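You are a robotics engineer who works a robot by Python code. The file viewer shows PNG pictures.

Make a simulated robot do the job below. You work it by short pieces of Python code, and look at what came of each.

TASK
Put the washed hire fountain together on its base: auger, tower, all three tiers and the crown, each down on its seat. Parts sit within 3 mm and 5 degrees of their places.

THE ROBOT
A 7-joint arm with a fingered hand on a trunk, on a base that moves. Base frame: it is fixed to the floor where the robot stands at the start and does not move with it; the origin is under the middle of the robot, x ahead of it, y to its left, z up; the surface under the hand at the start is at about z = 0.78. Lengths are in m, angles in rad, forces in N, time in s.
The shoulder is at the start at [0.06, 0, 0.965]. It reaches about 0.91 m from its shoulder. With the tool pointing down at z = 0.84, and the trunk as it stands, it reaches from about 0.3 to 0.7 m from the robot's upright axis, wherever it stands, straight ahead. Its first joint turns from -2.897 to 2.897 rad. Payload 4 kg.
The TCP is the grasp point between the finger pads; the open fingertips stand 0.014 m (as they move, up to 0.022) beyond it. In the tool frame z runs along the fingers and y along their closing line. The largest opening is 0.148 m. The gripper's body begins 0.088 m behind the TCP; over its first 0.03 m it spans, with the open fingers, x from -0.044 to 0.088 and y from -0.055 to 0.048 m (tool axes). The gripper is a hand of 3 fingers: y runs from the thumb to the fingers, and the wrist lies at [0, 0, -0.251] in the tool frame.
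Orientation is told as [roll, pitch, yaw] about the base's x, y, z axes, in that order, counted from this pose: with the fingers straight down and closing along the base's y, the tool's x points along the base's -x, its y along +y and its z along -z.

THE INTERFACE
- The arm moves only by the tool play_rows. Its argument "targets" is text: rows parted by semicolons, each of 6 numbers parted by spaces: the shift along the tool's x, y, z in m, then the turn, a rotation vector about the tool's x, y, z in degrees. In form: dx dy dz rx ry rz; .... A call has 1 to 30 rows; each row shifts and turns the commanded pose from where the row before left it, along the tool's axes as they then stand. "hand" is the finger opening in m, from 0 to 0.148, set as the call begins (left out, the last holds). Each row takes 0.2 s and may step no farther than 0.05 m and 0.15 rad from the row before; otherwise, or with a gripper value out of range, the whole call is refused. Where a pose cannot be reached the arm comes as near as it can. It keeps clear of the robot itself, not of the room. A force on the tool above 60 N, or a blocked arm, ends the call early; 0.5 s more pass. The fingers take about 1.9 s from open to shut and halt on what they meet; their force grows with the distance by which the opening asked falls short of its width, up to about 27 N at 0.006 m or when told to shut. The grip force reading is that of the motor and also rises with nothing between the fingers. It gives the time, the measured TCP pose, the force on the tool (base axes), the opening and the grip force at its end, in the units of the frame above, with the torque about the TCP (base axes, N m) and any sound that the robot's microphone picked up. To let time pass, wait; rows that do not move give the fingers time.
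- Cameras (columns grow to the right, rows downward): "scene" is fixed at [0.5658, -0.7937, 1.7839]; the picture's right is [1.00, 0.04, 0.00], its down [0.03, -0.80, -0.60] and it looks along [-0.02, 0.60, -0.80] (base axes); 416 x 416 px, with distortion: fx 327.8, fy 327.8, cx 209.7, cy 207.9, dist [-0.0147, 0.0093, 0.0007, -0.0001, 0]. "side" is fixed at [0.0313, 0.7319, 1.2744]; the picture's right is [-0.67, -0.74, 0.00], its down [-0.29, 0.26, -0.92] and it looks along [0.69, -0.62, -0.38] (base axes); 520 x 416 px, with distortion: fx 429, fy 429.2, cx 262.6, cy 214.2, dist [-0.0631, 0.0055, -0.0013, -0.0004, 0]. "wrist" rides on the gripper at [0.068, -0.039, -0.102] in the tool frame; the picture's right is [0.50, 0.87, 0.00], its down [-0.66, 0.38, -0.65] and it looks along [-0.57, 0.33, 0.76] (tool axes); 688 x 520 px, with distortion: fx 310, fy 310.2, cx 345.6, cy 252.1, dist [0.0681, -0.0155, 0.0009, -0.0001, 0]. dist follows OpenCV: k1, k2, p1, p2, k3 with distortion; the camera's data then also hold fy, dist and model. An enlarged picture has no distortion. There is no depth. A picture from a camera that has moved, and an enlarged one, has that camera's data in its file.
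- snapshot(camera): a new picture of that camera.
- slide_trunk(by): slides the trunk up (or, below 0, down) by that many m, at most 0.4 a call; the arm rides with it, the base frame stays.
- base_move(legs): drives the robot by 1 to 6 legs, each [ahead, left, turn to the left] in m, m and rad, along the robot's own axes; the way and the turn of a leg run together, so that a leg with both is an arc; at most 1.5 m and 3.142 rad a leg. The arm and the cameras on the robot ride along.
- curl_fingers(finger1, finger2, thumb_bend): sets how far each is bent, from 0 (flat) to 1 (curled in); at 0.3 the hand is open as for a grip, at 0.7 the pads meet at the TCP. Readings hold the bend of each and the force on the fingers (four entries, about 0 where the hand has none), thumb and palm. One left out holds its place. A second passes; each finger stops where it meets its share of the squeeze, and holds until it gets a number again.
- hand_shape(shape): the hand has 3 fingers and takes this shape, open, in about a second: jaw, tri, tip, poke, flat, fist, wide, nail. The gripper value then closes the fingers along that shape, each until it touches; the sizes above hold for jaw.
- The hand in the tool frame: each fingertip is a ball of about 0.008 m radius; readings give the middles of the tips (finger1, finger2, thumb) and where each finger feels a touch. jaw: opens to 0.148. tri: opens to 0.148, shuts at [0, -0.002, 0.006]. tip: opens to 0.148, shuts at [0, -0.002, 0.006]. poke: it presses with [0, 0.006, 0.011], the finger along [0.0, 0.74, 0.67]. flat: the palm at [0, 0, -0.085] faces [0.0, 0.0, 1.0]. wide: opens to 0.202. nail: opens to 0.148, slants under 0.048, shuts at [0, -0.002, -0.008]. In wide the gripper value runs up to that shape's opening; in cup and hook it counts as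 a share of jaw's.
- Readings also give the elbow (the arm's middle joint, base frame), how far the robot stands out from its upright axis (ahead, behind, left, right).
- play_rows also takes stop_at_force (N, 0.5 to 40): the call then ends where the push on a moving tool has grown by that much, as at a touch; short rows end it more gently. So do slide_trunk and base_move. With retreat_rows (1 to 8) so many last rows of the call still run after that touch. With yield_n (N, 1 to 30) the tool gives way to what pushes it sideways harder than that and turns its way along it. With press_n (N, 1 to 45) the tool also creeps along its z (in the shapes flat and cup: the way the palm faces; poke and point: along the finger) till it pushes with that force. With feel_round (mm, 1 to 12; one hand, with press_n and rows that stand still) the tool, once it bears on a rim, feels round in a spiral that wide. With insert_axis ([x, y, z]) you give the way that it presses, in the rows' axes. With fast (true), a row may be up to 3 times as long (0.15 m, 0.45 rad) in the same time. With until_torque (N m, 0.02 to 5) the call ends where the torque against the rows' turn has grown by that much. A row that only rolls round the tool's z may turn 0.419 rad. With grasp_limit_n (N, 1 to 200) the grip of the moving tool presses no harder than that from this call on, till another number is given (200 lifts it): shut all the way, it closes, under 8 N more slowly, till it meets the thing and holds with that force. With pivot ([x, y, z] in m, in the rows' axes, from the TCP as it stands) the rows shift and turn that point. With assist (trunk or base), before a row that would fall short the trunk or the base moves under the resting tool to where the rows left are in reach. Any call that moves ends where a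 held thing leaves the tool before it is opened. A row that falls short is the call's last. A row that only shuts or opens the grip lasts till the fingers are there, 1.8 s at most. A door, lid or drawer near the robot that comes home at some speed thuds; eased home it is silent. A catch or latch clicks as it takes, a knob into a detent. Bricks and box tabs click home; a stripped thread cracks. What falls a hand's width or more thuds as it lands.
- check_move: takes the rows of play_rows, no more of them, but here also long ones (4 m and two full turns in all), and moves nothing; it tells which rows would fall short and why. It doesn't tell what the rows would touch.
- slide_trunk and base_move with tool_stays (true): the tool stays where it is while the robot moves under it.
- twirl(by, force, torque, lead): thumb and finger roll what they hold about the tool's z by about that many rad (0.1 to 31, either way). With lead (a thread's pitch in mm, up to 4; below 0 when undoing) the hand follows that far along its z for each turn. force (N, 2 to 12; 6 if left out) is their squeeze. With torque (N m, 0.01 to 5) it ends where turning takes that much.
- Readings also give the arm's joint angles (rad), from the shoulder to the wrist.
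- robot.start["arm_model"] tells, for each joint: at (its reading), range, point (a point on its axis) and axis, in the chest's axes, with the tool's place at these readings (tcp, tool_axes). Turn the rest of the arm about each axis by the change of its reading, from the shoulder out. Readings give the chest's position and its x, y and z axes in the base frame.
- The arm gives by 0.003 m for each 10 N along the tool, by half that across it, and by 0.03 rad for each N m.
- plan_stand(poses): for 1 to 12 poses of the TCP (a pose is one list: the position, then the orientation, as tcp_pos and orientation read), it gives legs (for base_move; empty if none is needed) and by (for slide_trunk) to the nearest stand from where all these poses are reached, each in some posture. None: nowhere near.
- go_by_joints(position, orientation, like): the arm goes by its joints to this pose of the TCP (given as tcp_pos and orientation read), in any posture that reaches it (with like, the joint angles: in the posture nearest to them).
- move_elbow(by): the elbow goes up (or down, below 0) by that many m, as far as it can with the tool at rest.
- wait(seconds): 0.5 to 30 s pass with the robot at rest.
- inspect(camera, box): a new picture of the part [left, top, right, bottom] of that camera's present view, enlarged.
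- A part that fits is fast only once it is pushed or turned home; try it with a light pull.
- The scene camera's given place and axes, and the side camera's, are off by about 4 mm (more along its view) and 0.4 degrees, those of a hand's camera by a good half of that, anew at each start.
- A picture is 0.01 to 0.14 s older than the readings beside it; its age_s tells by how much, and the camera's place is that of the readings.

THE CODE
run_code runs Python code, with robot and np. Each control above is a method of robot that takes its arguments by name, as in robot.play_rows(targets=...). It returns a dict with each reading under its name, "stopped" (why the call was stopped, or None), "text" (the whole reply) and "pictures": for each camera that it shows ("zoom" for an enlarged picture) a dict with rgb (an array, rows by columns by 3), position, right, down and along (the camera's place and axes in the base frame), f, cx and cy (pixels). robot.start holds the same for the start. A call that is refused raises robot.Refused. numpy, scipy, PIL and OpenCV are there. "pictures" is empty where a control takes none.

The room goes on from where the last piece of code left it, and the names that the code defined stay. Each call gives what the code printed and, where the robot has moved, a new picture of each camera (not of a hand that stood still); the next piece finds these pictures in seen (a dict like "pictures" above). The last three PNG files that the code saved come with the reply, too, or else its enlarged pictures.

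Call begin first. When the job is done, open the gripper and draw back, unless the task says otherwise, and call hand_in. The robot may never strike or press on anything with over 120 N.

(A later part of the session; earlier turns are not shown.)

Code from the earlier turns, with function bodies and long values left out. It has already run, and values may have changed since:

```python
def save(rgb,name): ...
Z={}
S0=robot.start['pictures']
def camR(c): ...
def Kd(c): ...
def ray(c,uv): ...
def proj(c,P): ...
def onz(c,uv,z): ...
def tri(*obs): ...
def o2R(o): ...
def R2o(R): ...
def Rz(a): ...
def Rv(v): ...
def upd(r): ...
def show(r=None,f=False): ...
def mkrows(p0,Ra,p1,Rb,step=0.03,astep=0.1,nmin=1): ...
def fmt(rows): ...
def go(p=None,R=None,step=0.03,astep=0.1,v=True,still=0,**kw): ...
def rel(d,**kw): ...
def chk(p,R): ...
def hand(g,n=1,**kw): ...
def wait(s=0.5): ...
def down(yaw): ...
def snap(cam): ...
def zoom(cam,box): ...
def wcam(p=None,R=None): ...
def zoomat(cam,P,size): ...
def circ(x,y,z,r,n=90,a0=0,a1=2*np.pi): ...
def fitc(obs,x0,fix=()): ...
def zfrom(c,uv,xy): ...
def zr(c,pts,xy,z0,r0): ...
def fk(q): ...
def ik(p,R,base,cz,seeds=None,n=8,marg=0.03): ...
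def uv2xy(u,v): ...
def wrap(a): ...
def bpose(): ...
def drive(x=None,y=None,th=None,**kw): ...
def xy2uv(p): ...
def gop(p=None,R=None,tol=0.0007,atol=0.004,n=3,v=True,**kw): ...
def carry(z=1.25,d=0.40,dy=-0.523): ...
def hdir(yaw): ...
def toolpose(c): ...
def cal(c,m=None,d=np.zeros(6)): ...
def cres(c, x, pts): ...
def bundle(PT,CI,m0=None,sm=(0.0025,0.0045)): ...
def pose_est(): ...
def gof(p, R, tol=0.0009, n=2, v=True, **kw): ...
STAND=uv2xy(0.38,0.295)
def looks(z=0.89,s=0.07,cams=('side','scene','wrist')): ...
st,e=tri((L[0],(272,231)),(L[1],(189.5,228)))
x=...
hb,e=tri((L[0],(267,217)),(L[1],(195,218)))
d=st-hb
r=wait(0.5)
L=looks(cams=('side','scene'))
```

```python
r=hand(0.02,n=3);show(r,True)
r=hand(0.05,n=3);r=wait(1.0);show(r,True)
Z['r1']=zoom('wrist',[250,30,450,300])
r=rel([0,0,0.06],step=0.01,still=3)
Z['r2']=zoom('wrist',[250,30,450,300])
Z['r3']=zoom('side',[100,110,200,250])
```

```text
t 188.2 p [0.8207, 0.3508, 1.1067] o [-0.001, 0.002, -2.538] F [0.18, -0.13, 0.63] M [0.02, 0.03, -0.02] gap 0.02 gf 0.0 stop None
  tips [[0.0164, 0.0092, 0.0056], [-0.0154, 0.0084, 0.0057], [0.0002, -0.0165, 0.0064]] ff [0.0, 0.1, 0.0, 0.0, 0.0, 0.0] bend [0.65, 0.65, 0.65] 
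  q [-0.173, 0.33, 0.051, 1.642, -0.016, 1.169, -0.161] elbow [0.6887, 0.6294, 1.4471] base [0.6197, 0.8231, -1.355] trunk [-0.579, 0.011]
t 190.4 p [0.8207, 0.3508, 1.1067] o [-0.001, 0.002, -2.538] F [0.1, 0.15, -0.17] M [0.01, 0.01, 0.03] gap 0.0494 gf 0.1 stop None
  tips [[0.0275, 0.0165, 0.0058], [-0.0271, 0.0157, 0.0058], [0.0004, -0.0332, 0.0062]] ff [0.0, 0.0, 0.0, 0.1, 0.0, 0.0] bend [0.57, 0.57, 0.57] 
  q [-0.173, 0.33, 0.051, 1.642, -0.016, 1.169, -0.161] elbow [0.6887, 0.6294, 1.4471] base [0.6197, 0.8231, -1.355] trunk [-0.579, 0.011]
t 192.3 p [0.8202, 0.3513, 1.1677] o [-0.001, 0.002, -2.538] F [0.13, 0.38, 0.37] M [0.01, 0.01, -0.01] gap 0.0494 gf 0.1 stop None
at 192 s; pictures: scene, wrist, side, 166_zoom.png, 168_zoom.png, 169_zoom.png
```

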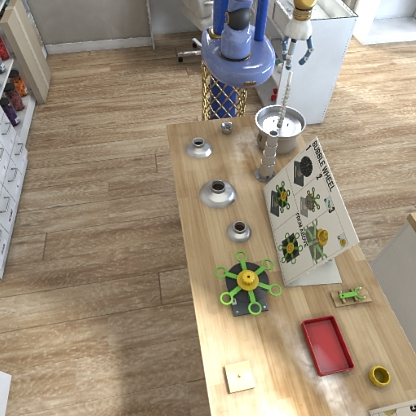

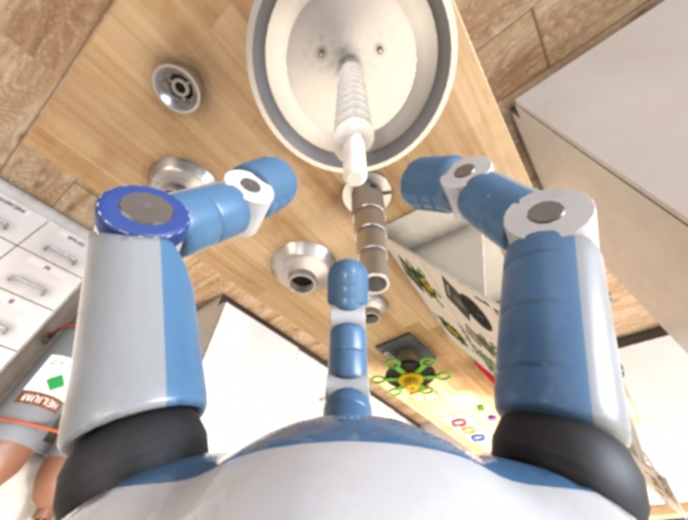

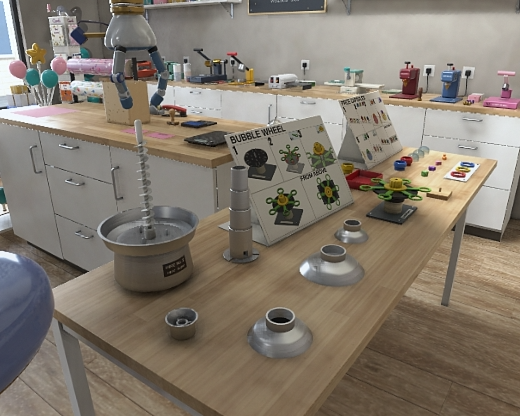

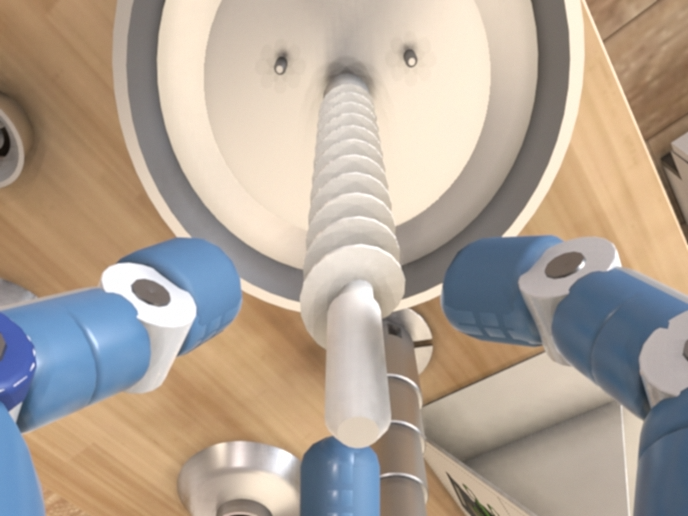

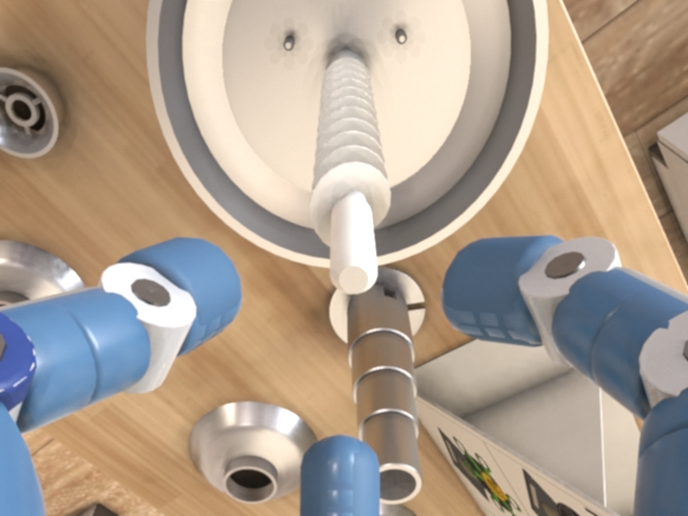

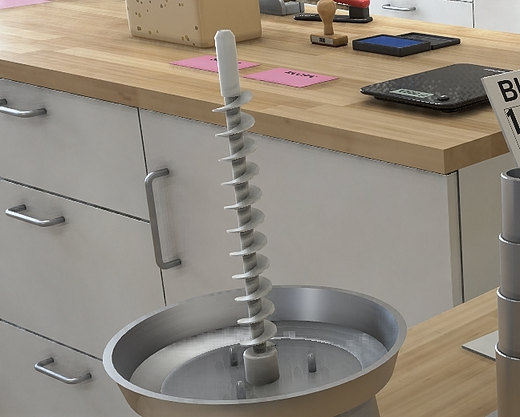

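```python
print('sign top',tri((S0['scene'],(317,138)),(S0['side'],(224,135))))
r=go([0.815,0.35,1.175],down(-1.2),still=3)
Z['r4']=zoom('wrist',[250,30,450,300])
YT=-2.894
r=go([0.78,0.25,1.17],down(-2.0))
r=go([0.761,0.148,1.07],down(-2.4))
r=hand(0.075,n=2)
r=gof([0.761,0.148,1.04],down(YT));show(r,True)
Z['t4']=zoom('wrist',[250,30,450,260]);Z['t5']=zoomat('wrist',[0.761,0.148,0.79],0.085)
```

```text
sign top (array([0.897 , 0.0817, 1.0412]), [2.8, 2.8])
t 195.8 p [0.8156, 0.3486, 1.1746] o [0.0, 0.002, -1.206] F [0.09, 0.33, -0.25] M [0.01, -0.01, 0.0] gap 0.0494 gf 0.1 stop None
t 197.9 p [0.779, 0.2508, 1.1698] o [0.001, -0.003, -1.997] F [0.1, -0.1, 0.1] M [0.0, 0.0, 0.0] gap 0.0494 gf 0.1 stop None
t 199.4 p [0.7612, 0.147, 1.0692] o [0.0, -0.001, -2.401] F [-0.6, -0.1, -1.2] M [0.03, -0.02, 0.0] gap 0.0499 gf 0.1 stop None
t 203.8 p [0.7625, 0.1485, 1.0399] o [0.0, 0.003, -2.895] F [-0.18, 0.5, 0.09] M [-0.02, -0.01, 0.0] gap 0.0747 gf 0.0 stop None
t 203.8 p [0.7625, 0.1485, 1.0399] o [0.0, 0.003, -2.895] F [-0.18, 0.5, 0.09] M [-0.02, -0.01, 0.0] gap 0.0747 gf 0.0 stop None
  tips [[0.0396, 0.0232, 0.0062], [-0.0388, 0.0218, 0.006], [0.0, -0.0456, 0.006]] ff [0.0, 0.1, 0.0, 0.0, 0.1, 0.1] bend [0.5, 0.5, 0.5] 
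  q [-0.016, 1.012, -0.073, 0.672, 0.066, 1.459, -0.059] elbow [0.6973, 0.4656, 1.2922] base [0.6197, 0.8231, -1.355] trunk [-0.579, 0.011]
at 204 s; pictures: scene, wrist, side, 172_zoom.png, 181_zoom.png, 182_zoom.png
```

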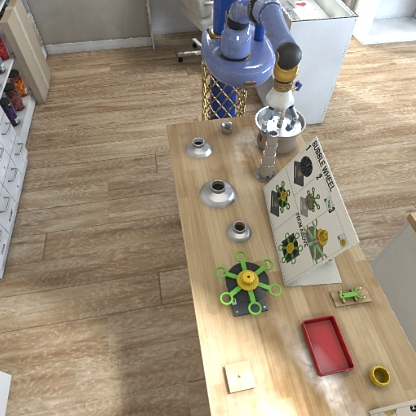

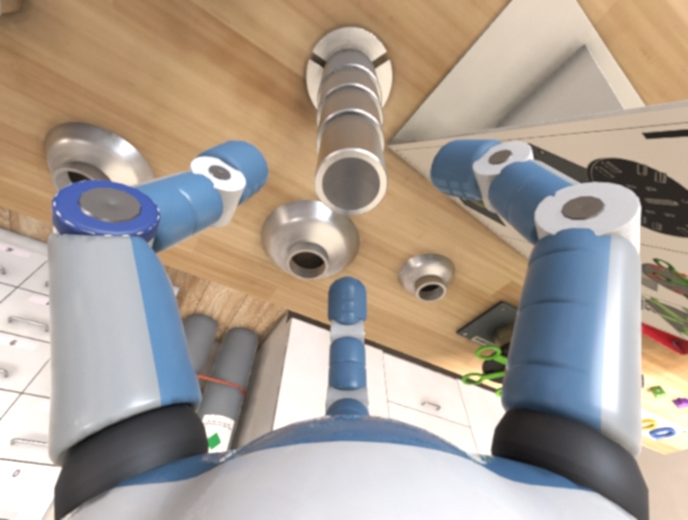

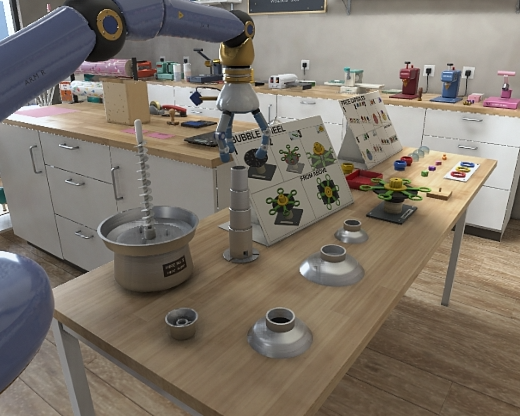

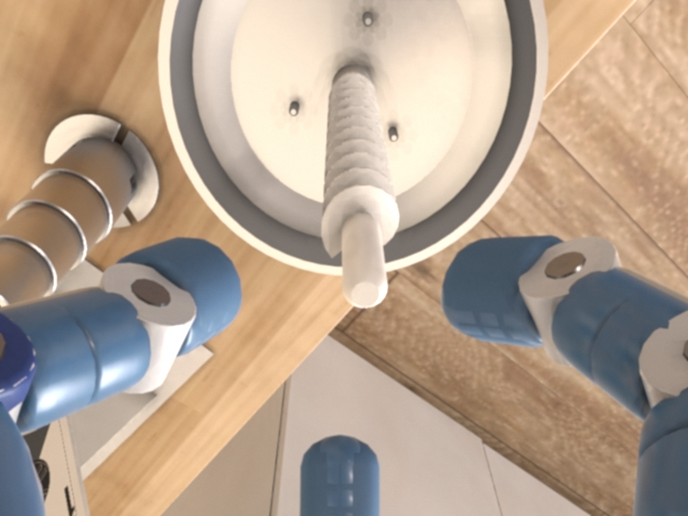

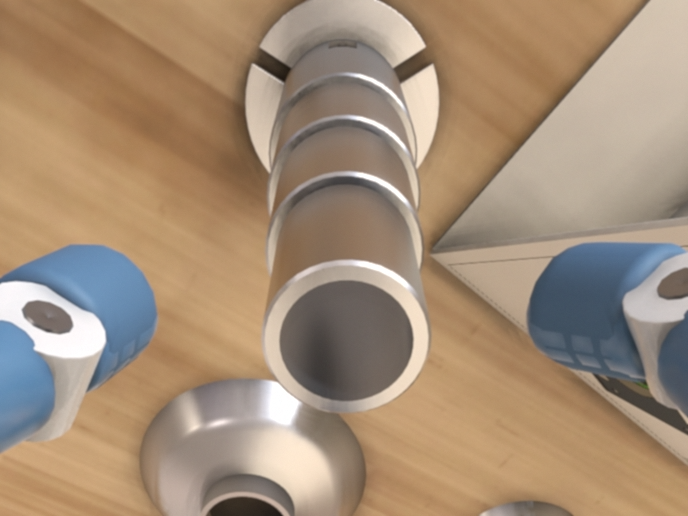

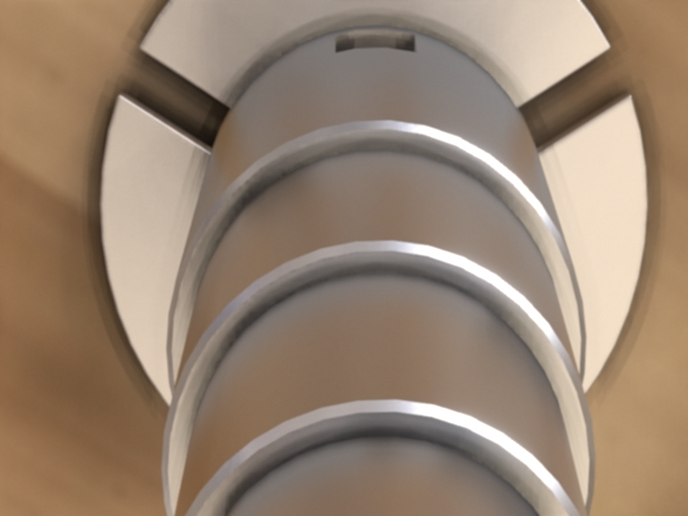

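```python
AT,e=tri((cal(Z['r2']),(352,279)),(cal(Z['r4']),(364,294)),(cal(Z['r1']),(356,432)));print('auger top',AT,e)
c=cal(Z['t4']);x,e=fitc([(c,[(280,343),(413,343),(346,280),(346,401)])],[.761,.148,1.0,.0147],fix=(3,));print(x,e)
x2,e=fitc([(c,[(280,343),(413,343),(346,280),(346,401)])],[.761,.148,1.0,.0147],fix=(2,));print(x2,e)
xf,e=fitc([(cal(Z['t5']),[(100,200),(648,200),(141,47),(610,46),(120,95),(632,95),(135,335),(612,335)])],[.761,.148,.784,.0435],fix=(2,));print('foot',xf,e)
for uv in [(141,47),(120,95),(610,46),(632,95)]:
    p=onz(cal(Z['t5']),uv,.784)-xf[:3];print(uv,np.degrees(np.arctan2(p[1],p[0])),np.linalg.norm(p))
TW=(x2[:2]+np.array([0.761,0.1477]))/2
r=gof([TW[0],TW[1],0.974],down(YT),step=0.008,stop_at_force=6);show(r,True)
Z['t6']=zoom('wrist',[230,110,470,340])
```

```text
auger top [0.8238 0.3505 1.1219] [0.6, 0.4, 0.3]
[0.764  0.1479 1.0006 0.0147] 0.28
[0.7637 0.1476 1.     0.0148] 0.28
foot [0.7644 0.1484 0.784  0.043 ] 1.97
(141, 47) 100.43182105701612 0.04278225792673213
(120, 95) 110.19352580763922 0.042947399923176886
(610, 46) -11.95005504483885 0.042838385065097406
(632, 95) -21.98501462774393 0.04315897882859309
t 209.2 p [0.7623, 0.1474, 0.9754] o [-0.003, -0.001, -2.898] F [-0.35, 0.55, 0.06] M [0.04, 0.01, 0.0] gap 0.0747 gf 0.0 stop None
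t 209.2 p [0.7623, 0.1474, 0.9754] o [-0.003, -0.001, -2.898] F [-0.35, 0.55, 0.06] M [0.04, 0.01, 0.0] gap 0.0747 gf 0.0 stop None
  tips [[0.0396, 0.0232, 0.0062], [-0.0388, 0.0218, 0.006], [0.0, -0.0456, 0.006]] ff [0.0, 0.0, 0.0, 0.0, 0.0, 0.0] bend [0.5, 0.5, 0.5] 
  q [-0.023, 1.052, -0.073, 0.798, 0.065, 1.295, -0.058] elbow [0.7016, 0.4625, 1.2786] base [0.6197, 0.8231, -1.355] trunk [-0.579, 0.011]
at 209 s; pictures: scene, wrist, side, 189_zoom.png
```

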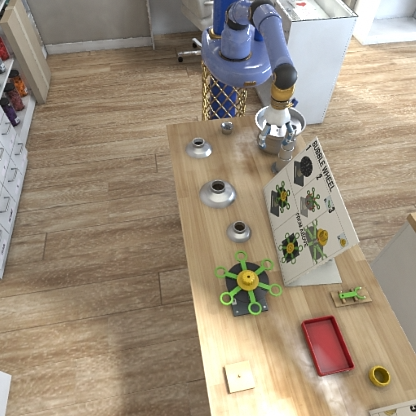

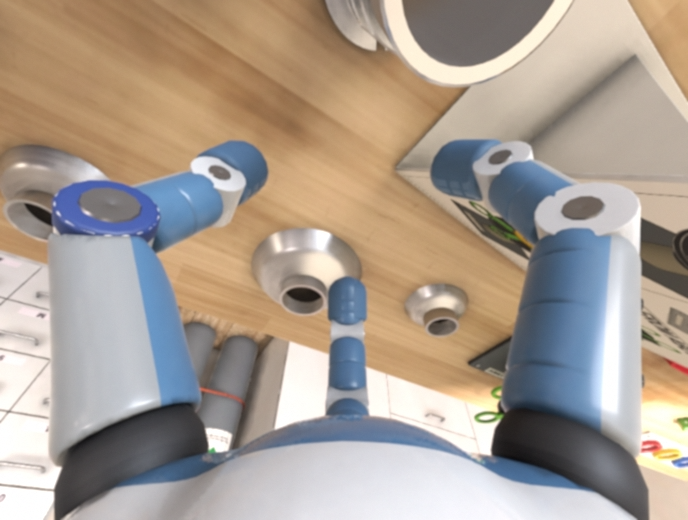

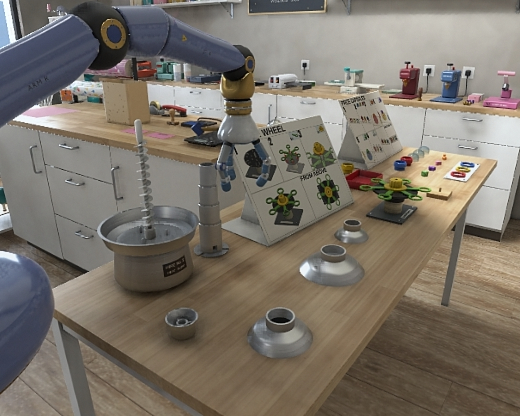

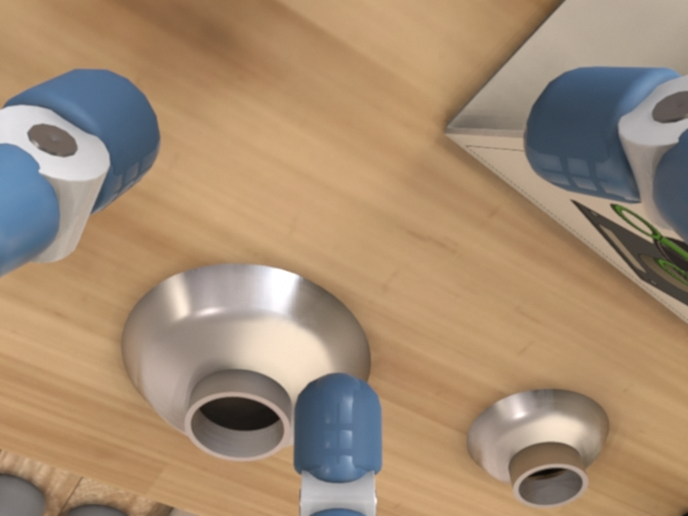

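```python
print(r['text'])
Z['m1']=zoom('side',[160,140,290,275]);Z['m2']=zoom('scene',[245,110,320,190])
r=rel([0,0,0.09],step=0.01,still=3,stop_at_force=5)
Z['m3']=zoom('side',[160,140,290,275])
```

```text
clock: 209.2
tcp_pos: [0.7623, 0.1474, 0.9754]
orientation: [-0.003, -0.001, -2.898]
force: [0.1, 0.0, -0.5]
mean force: [-0.35, 0.55, 0.06]
moment: [0.04, 0.01, 0.0]
finger_gap: 0.0747
gripper_force: 0.0
shape: tri
bend: [0.5, 0.5, 0.5]
finger forces: [0.0, 0.0, 0.0, 0.0, 0.0, 0.0]
fingertips: [[0.0396, 0.0232, 0.0062], [-0.0388, 0.0218, 0.006], [0.0, -0.0456, 0.006]]
joint angles: [-0.023, 1.052, -0.073, 0.798, 0.065, 1.295, -0.058]
elbow: [0.7016, 0.4625, 1.2786]
joints allow a turn about the tool's z of: [3.316, -3.142]
trunk travel left (down, up): [-0.579, 0.011]
robot x, y, heading: [0.6197, 0.8231, -1.355]
stands out: [0.74, 0.33, 0.328, 0.327]
chest position: [0.6175, 0.8233, 1.1427]
chest axes: [[0.2155, -0.9765, -0.0002], [0.9765, 0.2155, -0.0001], [0.0001, -0.0001, 1.0]]
t 213.6 p [0.7616, 0.1486, 1.0648] o [-0.003, -0.001, -2.898] F [-0.07, 0.02, 0.01] M [-0.03, -0.01, -0.01] gap 0.0747 gf 0.1 stop None
at 214 s; pictures: scene, wrist, side, 191_zoom.png, 192_zoom.png, 194_zoom.png
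```

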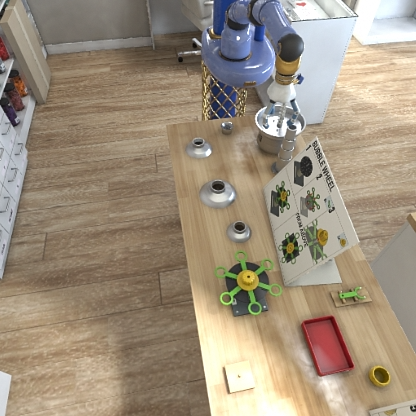

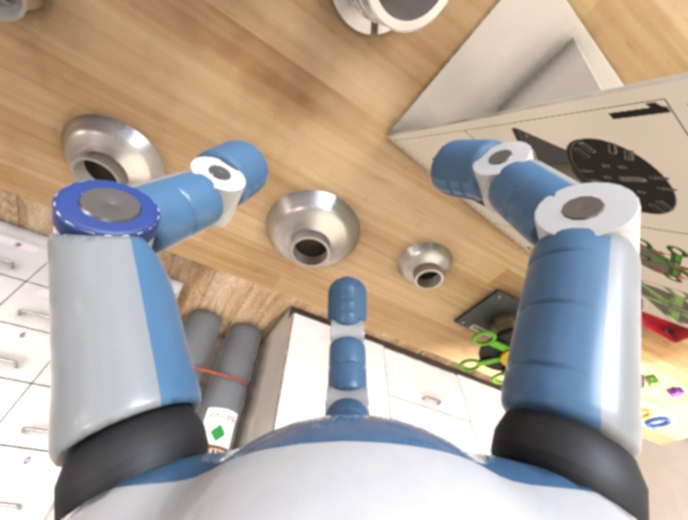

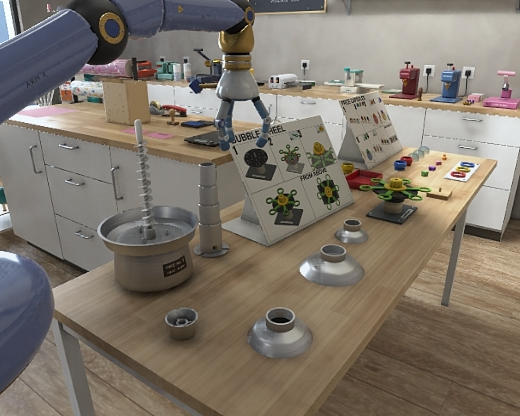

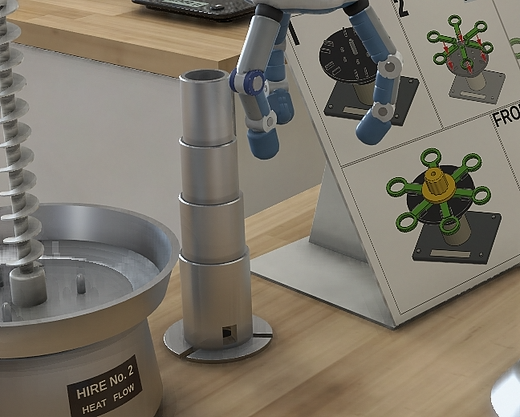

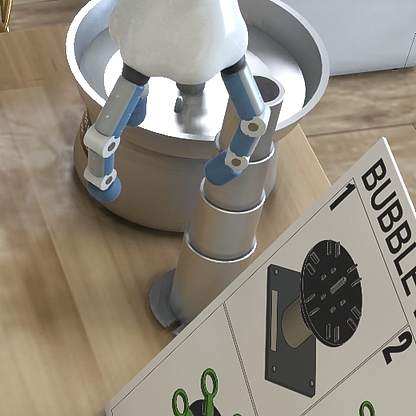

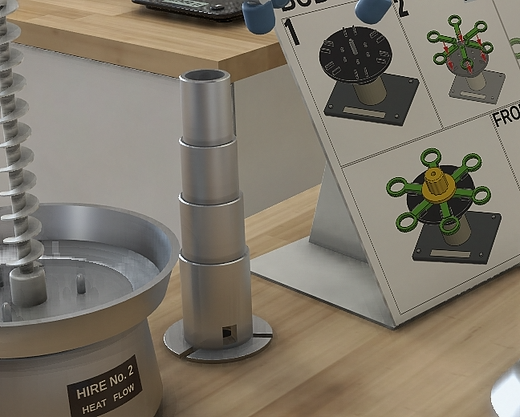

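```python
t,e=tri((Z['m3'],(205,76)),(Z['m2'],(261,91)));print(t,e)
TW=t[:2]+np.array([0.003,0.001]);print(np.linalg.norm(TW-STAND))
print(chk(np.array([TW[0],TW[1],0.974]),down(YT)))
r=gof([TW[0],TW[1],1.05],down(YT),step=0.015);show(r,True)
Z['t4']=zoom('wrist',[250,10,450,240])
```

```text
[0.8334 0.1832 0.9987] [0.3, 0.3]
0.6730188891235109
every row is in reach
fingertips at the last pose, as now bent (base frame): [[0.88, 0.17, 0.969], [0.805, 0.152, 0.969], [0.826, 0.227, 0.968]]
t 215.5 p [0.8363, 0.1846, 1.0499] o [0.002, 0.002, -2.892] F [-0.2, 0.14, -0.3] M [-0.03, -0.03, -0.01] gap 0.0747 gf 0.1 stop None
t 215.5 p [0.8363, 0.1846, 1.0499] o [0.002, 0.002, -2.892] F [-0.2, 0.14, -0.3] M [-0.03, -0.03, -0.01] gap 0.0747 gf 0.1 stop None
  tips [[0.0396, 0.0232, 0.0062], [-0.0388, 0.0218, 0.006], [0.0, -0.0456, 0.006]] ff [0.0, 0.0, 0.1, 0.0, 0.1, 0.0] bend [0.5, 0.5, 0.5] 
  q [-0.15, 0.918, -0.068, 0.822, 0.054, 1.4, 0.07] elbow [0.7318, 0.4968, 1.3213] base [0.6197, 0.8231, -1.355] trunk [-0.579, 0.011]
at 216 s; pictures: scene, wrist, side, 199_zoom.png
```

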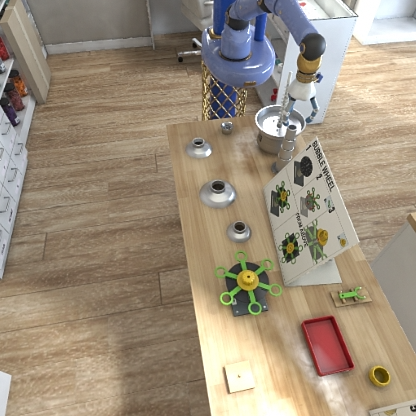

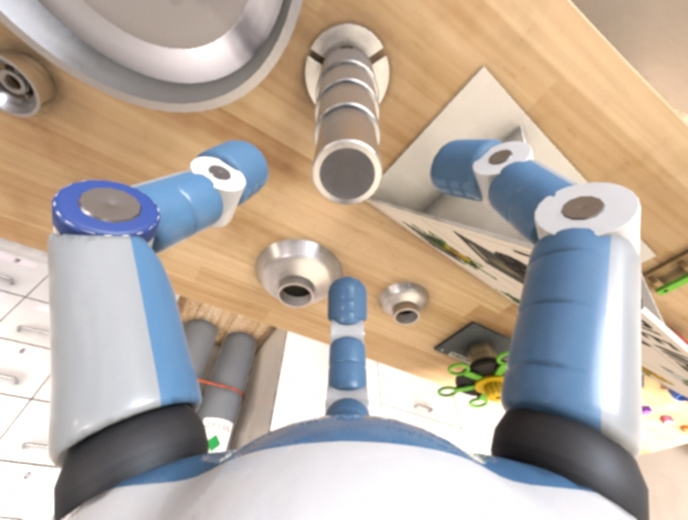

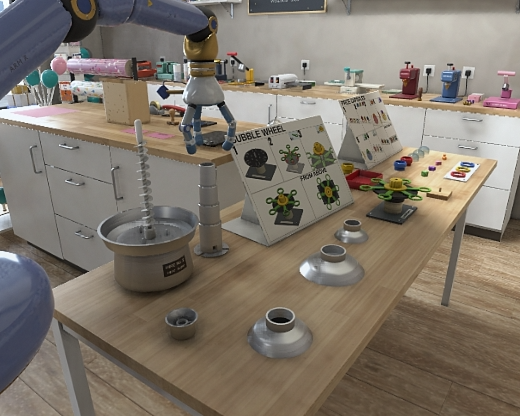

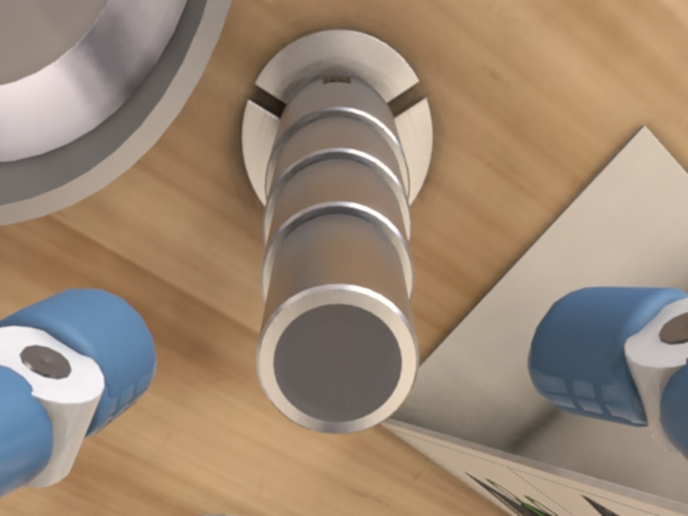

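```python
c=cal(Z['t4']);x,e=fitc([(c,[(273,363),(402,363),(338,304),(338,422)])],[.836,.184,1.0,.0147],fix=(2,));print(x,e,c['T'][0])
TW=x[:2]
r=go([TW[0],TW[1],1.01],down(YT),step=0.008,stop_at_force=4,still=2)
Z['t6a']=zoom('wrist',[230,60,470,300])
r=gof([TW[0],TW[1],0.974],down(YT),step=0.006,stop_at_force=4);show(r,True)
Z['t6']=zoom('wrist',[230,110,470,340])
```

```text
[0.8367 0.1855 1.     0.0148] 0.18 [0.8361 0.1846 1.0503]
t 217.7 p [0.8369, 0.1858, 1.0104] o [0.002, 0.002, -2.892] F [-0.3, 0.32, -0.23] M [0.0, 0.02, 0.03] gap 0.0747 gf 0.0 stop None
t 220.9 p [0.8368, 0.1851, 0.9732] o [0.002, 0.002, -2.892] F [-0.33, -0.31, -0.09] M [-0.02, -0.01, -0.01] gap 0.0747 gf 0.0 stop None
t 220.9 p [0.8368, 0.1851, 0.9732] o [0.002, 0.002, -2.892] F [-0.33, -0.31, -0.09] M [-0.02, -0.01, -0.01] gap 0.0747 gf 0.0 stop None
  tips [[0.0396, 0.0232, 0.0062], [-0.0388, 0.0218, 0.006], [0.0, -0.0456, 0.006]] ff [0.0, 0.0, 0.0, 0.0, 0.0, 0.0] bend [0.5, 0.5, 0.5] 
  q [-0.154, 0.972, -0.063, 0.96, 0.056, 1.21, 0.068] elbow [0.7351, 0.4842, 1.3057] base [0.6197, 0.8231, -1.355] trunk [-0.579, 0.011]
at 221 s; pictures: scene, wrist, side, 202_zoom.png, 207_zoom.png
```

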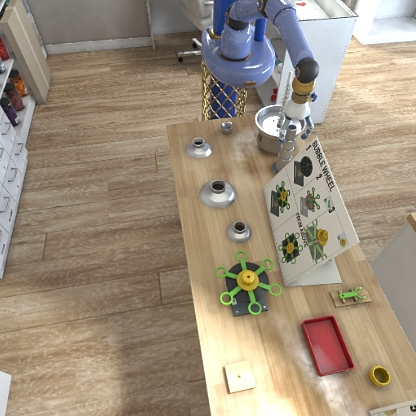

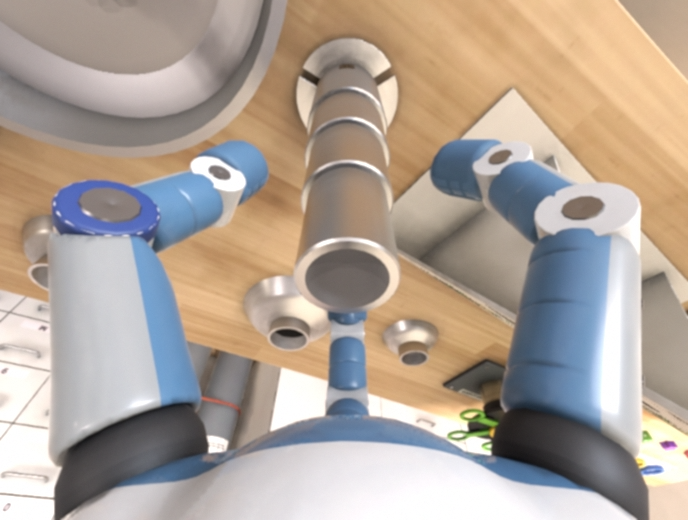

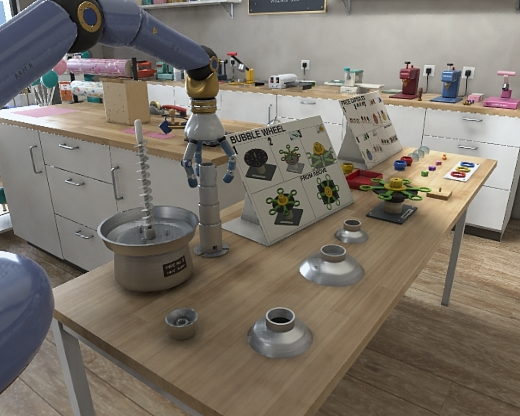

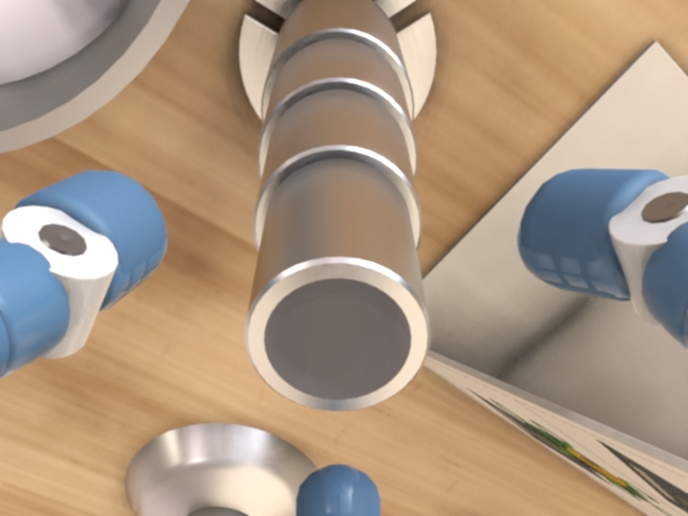

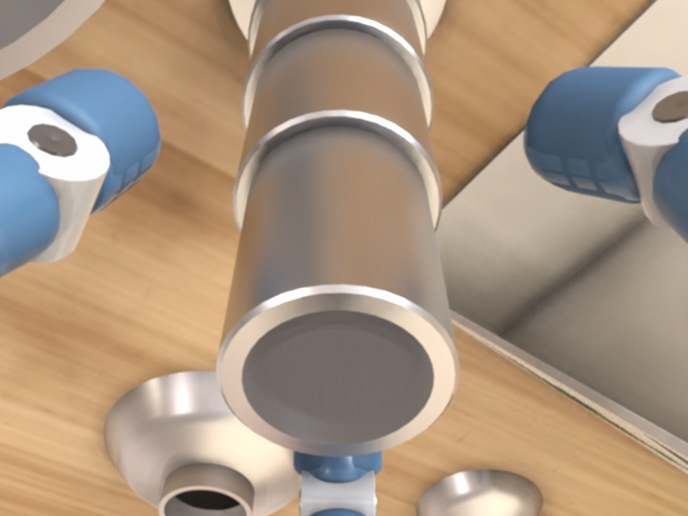

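```python
r=hand(0.0,n=2,grasp_limit_n=24);show(r,True)
r=wait(0.5);show(r,True);print(r.get('touch'))
Z['t7']=zoom('wrist',[240,20,460,330])
r=rel([0,0,0.02],step=0.004,still=4);show(r,True)
Z['t8']=zoom('wrist',[240,20,460,330]);Z['t9']=zoom('side',[160,140,290,275])
```

```text
t 223.8 p [0.837, 0.1848, 0.973] o [0.002, 0.002, -2.892] F [-0.08, 0.03, -0.01] M [0.04, 0.01, -0.01] gap 0.035 gf 16.4 stop None
  tips [[0.0186, 0.0113, 0.0046], [-0.0221, 0.0134, 0.0058], [-0.0005, -0.0238, 0.0056]] ff [12.5, 14.0, 0.0, 0.1, 12.9, 0.0] bend [0.63, 0.61, 0.6] 
  q [-0.154, 0.972, -0.063, 0.958, 0.056, 1.211, 0.068] elbow [0.7374, 0.4856, 1.3038] base [0.6197, 0.8231, -1.355] trunk [-0.579, 0.011]
t 224.3 p [0.837, 0.1848, 0.9731] o [0.002, 0.002, -2.892] F [-0.09, 0.14, -0.08] M [0.02, 0.0, 0.0] gap 0.035 gf 17.0 stop None
  tips [[0.0186, 0.0113, 0.0046], [-0.0221, 0.0134, 0.0058], [-0.0005, -0.0238, 0.0056]] ff [12.6, 14.1, 0.0, 0.0, 12.8, 0.1] bend [0.63, 0.61, 0.6] 
  q [-0.154, 0.972, -0.063, 0.958, 0.056, 1.211, 0.068] elbow [0.737, 0.4842, 1.3007] base [0.6197, 0.8231, -1.355] trunk [-0.579, 0.011]
[[0.0139, 0.0085, 0.0046], [-0.0188, 0.0095, 0.0065], [-0.0011, -0.019, 0.0043]]
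t 226.1 p [0.8371, 0.1846, 0.9942] o [0.002, 0.002, -2.892] F [-0.04, 0.24, -3.29] M [-0.03, -0.02, 0.01] gap 0.0351 gf 24.0 stop None
t 226.1 p [0.8371, 0.1846, 0.9942] o [0.002, 0.002, -2.892] F [-0.04, 0.24, -3.29] M [-0.03, -0.02, 0.01] gap 0.0351 gf 24.0 stop None
  tips [[0.0175, 0.0111, 0.005], [-0.0224, 0.0133, 0.0043], [0.0001, -0.0231, 0.005]] ff [18.8, 21.7, 0.0, 0.0, 20.1, 0.1] bend [0.63, 0.61, 0.6] 
  q [-0.154, 0.951, -0.063, 0.934, 0.054, 1.257, 0.07] elbow [0.7359, 0.4895, 1.3126] base [0.6197, 0.8231, -1.355] trunk [-0.579, 0.011]
at 226 s; pictures: scene, wrist, side, 211_zoom.png, 213_zoom.png, 214_zoom.png
```

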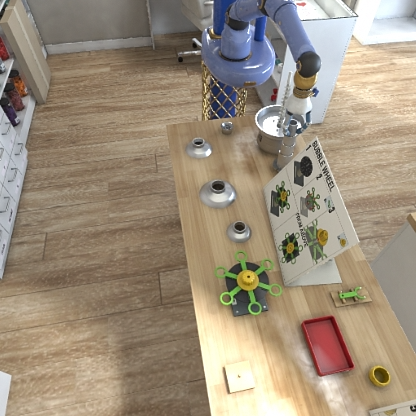

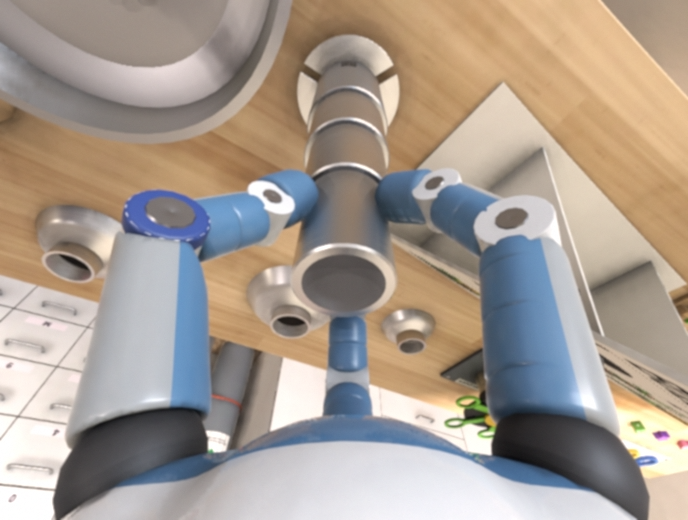

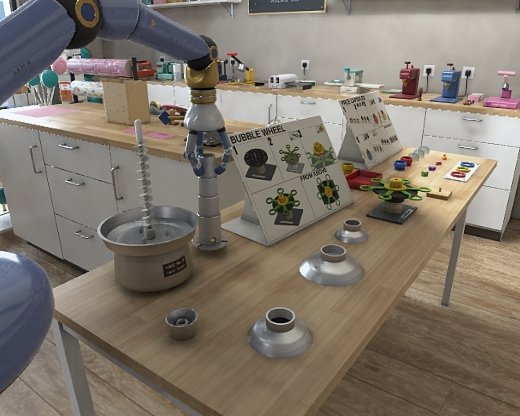

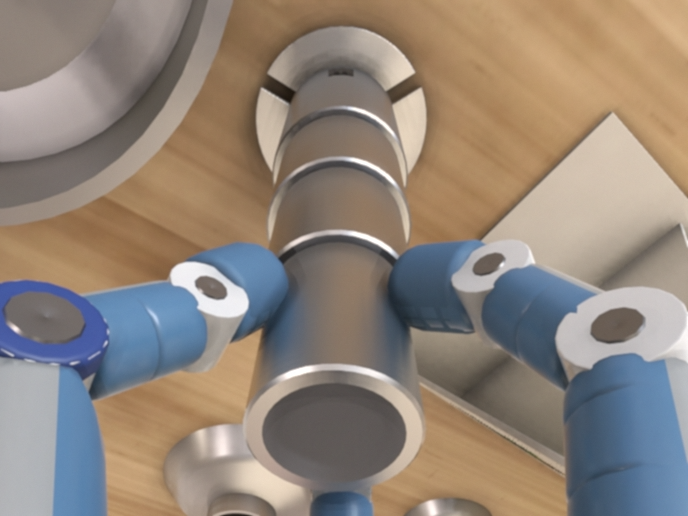

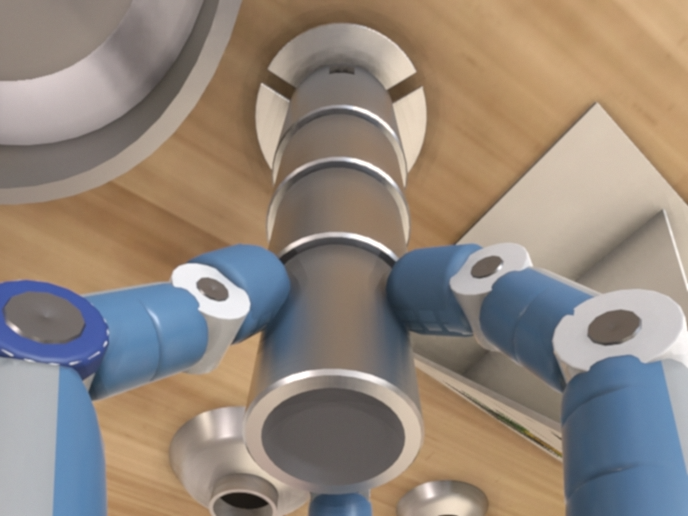

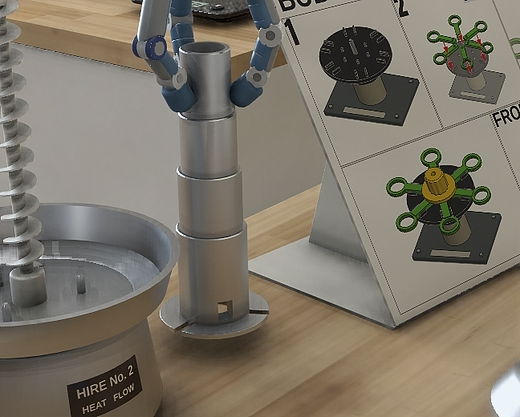

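```python
YP=-2.487
for p,y in [([0.78,0.18,1.02],YT),([0.71,0.21,1.12],-2.8),([0.68,0.33,1.24],-2.6),([0.69,0.35,1.335],YP)]:
    r=go(p,down(y),step=0.012)
    if r['stopped']:break
show(r,True)
print(chk(np.array([0.824,0.35,1.335]),down(YP)))
r=wait(1.0)
Z['t10']=zoom('wrist',[240,20,460,330]);Z['t11']=zoom('wrist',[285,25,415,125])
```

```text
t 227.7 p [0.7807, 0.181, 1.0197] o [-0.007, -0.004, -2.9] F [0.5, 0.2, -3.1] M [-0.02, 0.01, -0.03] gap 0.0351 gf 24.1 stop None
t 231.0 p [0.7085, 0.2104, 1.1189] o [0.001, -0.003, -2.799] F [-0.2, 0.1, -2.7] M [0.02, 0.01, -0.02] gap 0.0351 gf 23.9 stop None
t 234.5 p [0.6807, 0.3302, 1.2398] o [0.005, 0.002, -2.605] F [0.7, -0.6, -3.8] M [0.0, 0.0, -0.02] gap 0.035 gf 23.9 stop None
t 236.8 p [0.6887, 0.3504, 1.3357] o [0.0, -0.003, -2.481] F [-0.2, 0.2, -3.6] M [0.0, -0.02, 0.02] gap 0.0351 gf 24.3 stop None
t 236.8 p [0.6887, 0.3504, 1.3357] o [0.0, -0.003, -2.481] F [-0.2, 0.2, -3.6] M [0.0, -0.02, 0.02] gap 0.0351 gf 24.3 stop None
  tips [[0.0175, 0.0111, 0.005], [-0.0224, 0.0133, 0.0043], [0.0004, -0.0231, 0.0041]] ff [18.0, 24.5, 0.1, 0.0, 20.4, 0.0] bend [0.63, 0.61, 0.6] 
  q [0.066, 0.243, -0.01, 1.045, 0.0, 1.85, -0.52] elbow [0.6492, 0.6472, 1.4618] base [0.6197, 0.8231, -1.355] trunk [-0.579, 0.011]
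every row is in reach
fingertips at the last pose, as now bent (base frame): [[0.846, 0.351, 1.331], [0.816, 0.325, 1.331], [0.811, 0.367, 1.332]]
at 238 s; pictures: scene, wrist, side, 222_zoom.png, 223_zoom.png
```

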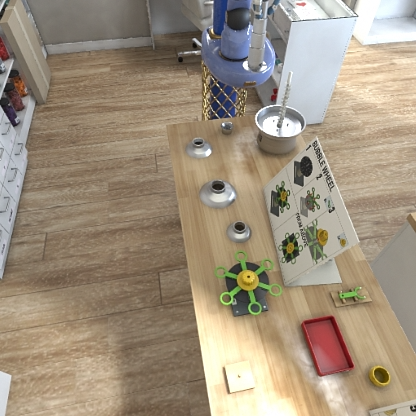

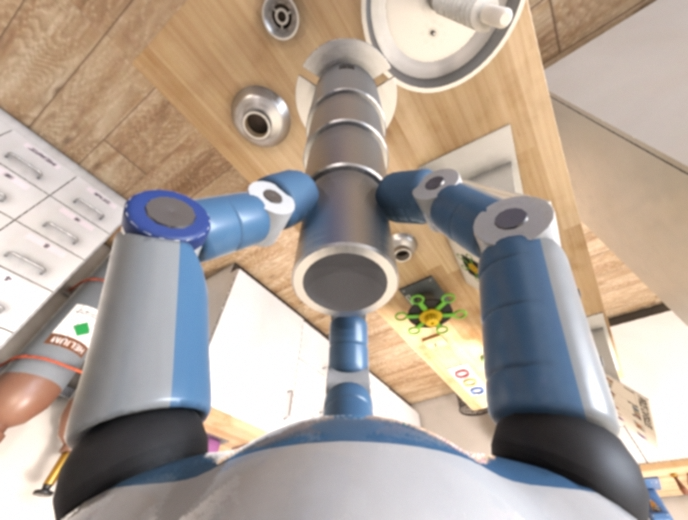

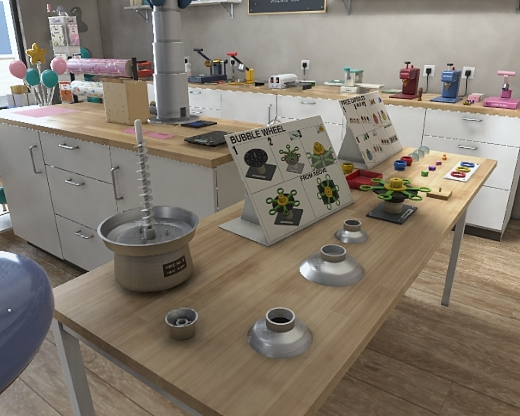

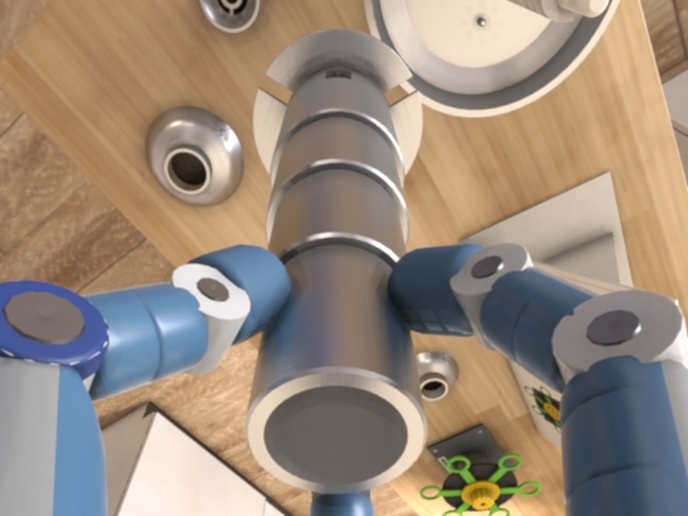

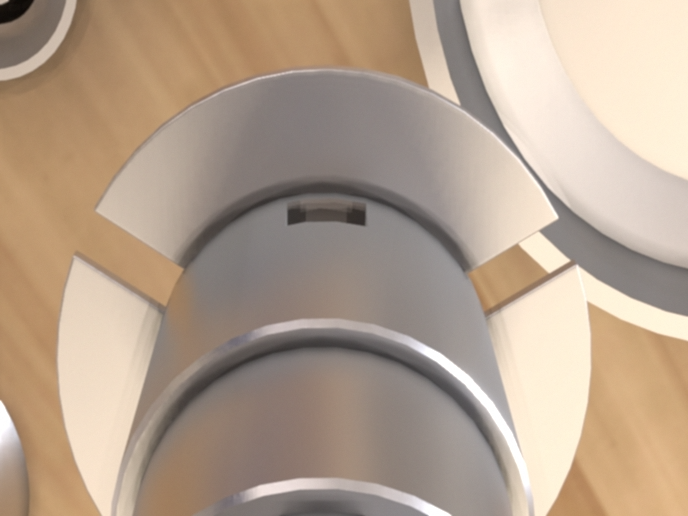

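```python
c=cal(Z['t10']);top,e=fitc([(c,[(263,433),(407,433),(335,385),(335,484)])],[.689,.35,1.362,.0148],fix=(3,));print('top',top,e)
c2=cal(Z['t11']);ft,e=fitc([(c2,[(96,209),(74,256),(557,217),(577,264),(325,71),(58,360),(591,365),(98,513),(548,513)])],[.689,.35,top[2]-0.216,.043],fix=(2,));print('foot',ft,e)
an=[]
for uv in [(96,209),(74,256),(557,217),(577,264)]:
    p=onz(c2,uv,ft[2])-ft[:3];an.append(np.degrees(np.arctan2(p[1],p[0])))
print(an,(an[0]+an[1])/2,(an[2]+an[3])/2)
tp,tR=c['T'];print('tool',tp,R2o(tR));print('top in tool',tR.T@(top[:3]-tp),'foot in tool',tR.T@(ft[:3]-tp),'tilt',(ft[:2]-top[:2])/0.216)
TTOP=tR.T@(top[:3]-tp);TFT=tR.T@(ft[:3]-tp)
```

```text
top [0.6876 0.3489 1.3622 0.0148] 0.17
foot [0.6874 0.35   1.1462 0.0435] 0.63
[np.float64(121.6331940276379), np.float64(131.64294509430556), np.float64(12.368411021674804), np.float64(2.5469784843130334)] 126.63806956097173 7.457694752993919
tool [0.6891 0.3499 1.3355] [ 0.001  -0.0018 -2.4811]
top in tool [-0.0018 -0.0001 -0.0267] foot in tool [-0.001  -0.0013  0.1893] tilt [-0.0009  0.0048]
at 238 s; pictures: none, as the robot has not moved
```

```python
FX=np.array([0.824,0.3503])
RT=Rz(0.008)@Rv([-0.0048,-0.0009,0])@tR
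print((RT@(TFT-TTOP)))
off=RT@((TTOP+TFT)/2);PT0=FX-off[:2];print(PT0)
r=gof([PT0[0],PT0[1],1.335],RT,step=0.008);show(r,True)
r=gof([PT0[0],PT0[1],1.322],RT,step=0.004,n=0,stop_at_force=3)
L=[zoomat('side',[.821,.35,1.125],0.11),zoomat('scene',[.821,.35,1.125],0.12)]
```

```text
[-0.     0.    -0.216]
[0.8255 0.3512]
t 244.1 p [0.8257, 0.352, 1.3358] o [0.008, -0.007, -2.474] F [-0.07, 0.22, -3.05] M [0.02, -0.02, 0.04] gap 0.035 gf 24.7 stop None
t 244.1 p [0.8257, 0.352, 1.3358] o [0.008, -0.007, -2.474] F [-0.07, 0.22, -3.05] M [0.02, -0.02, 0.04] gap 0.035 gf 24.7 stop None
  tips [[0.0175, 0.0111, 0.005], [-0.0224, 0.0133, 0.0043], [0.0001, -0.0232, 0.005]] ff [16.5, 25.2, 0.0, 0.0, 21.2, 0.0] bend [0.63, 0.61, 0.6] 
  q [-0.187, 0.393, 0.075, 0.831, -0.037, 1.911, -0.208] elbow [0.6951, 0.6168, 1.4397] base [0.6197, 0.8231, -1.355] trunk [-0.579, 0.011]
t 246.0 p [0.8257, 0.3514, 1.3217] o [0.006, 0.0, -2.473] F [-0.18, 0.33, -3.25] M [0.01, -0.01, 0.02] gap 0.035 gf 24.0 stop None
at 246 s; pictures: scene, wrist, side, 231_zoom.png, 232_zoom.png
```

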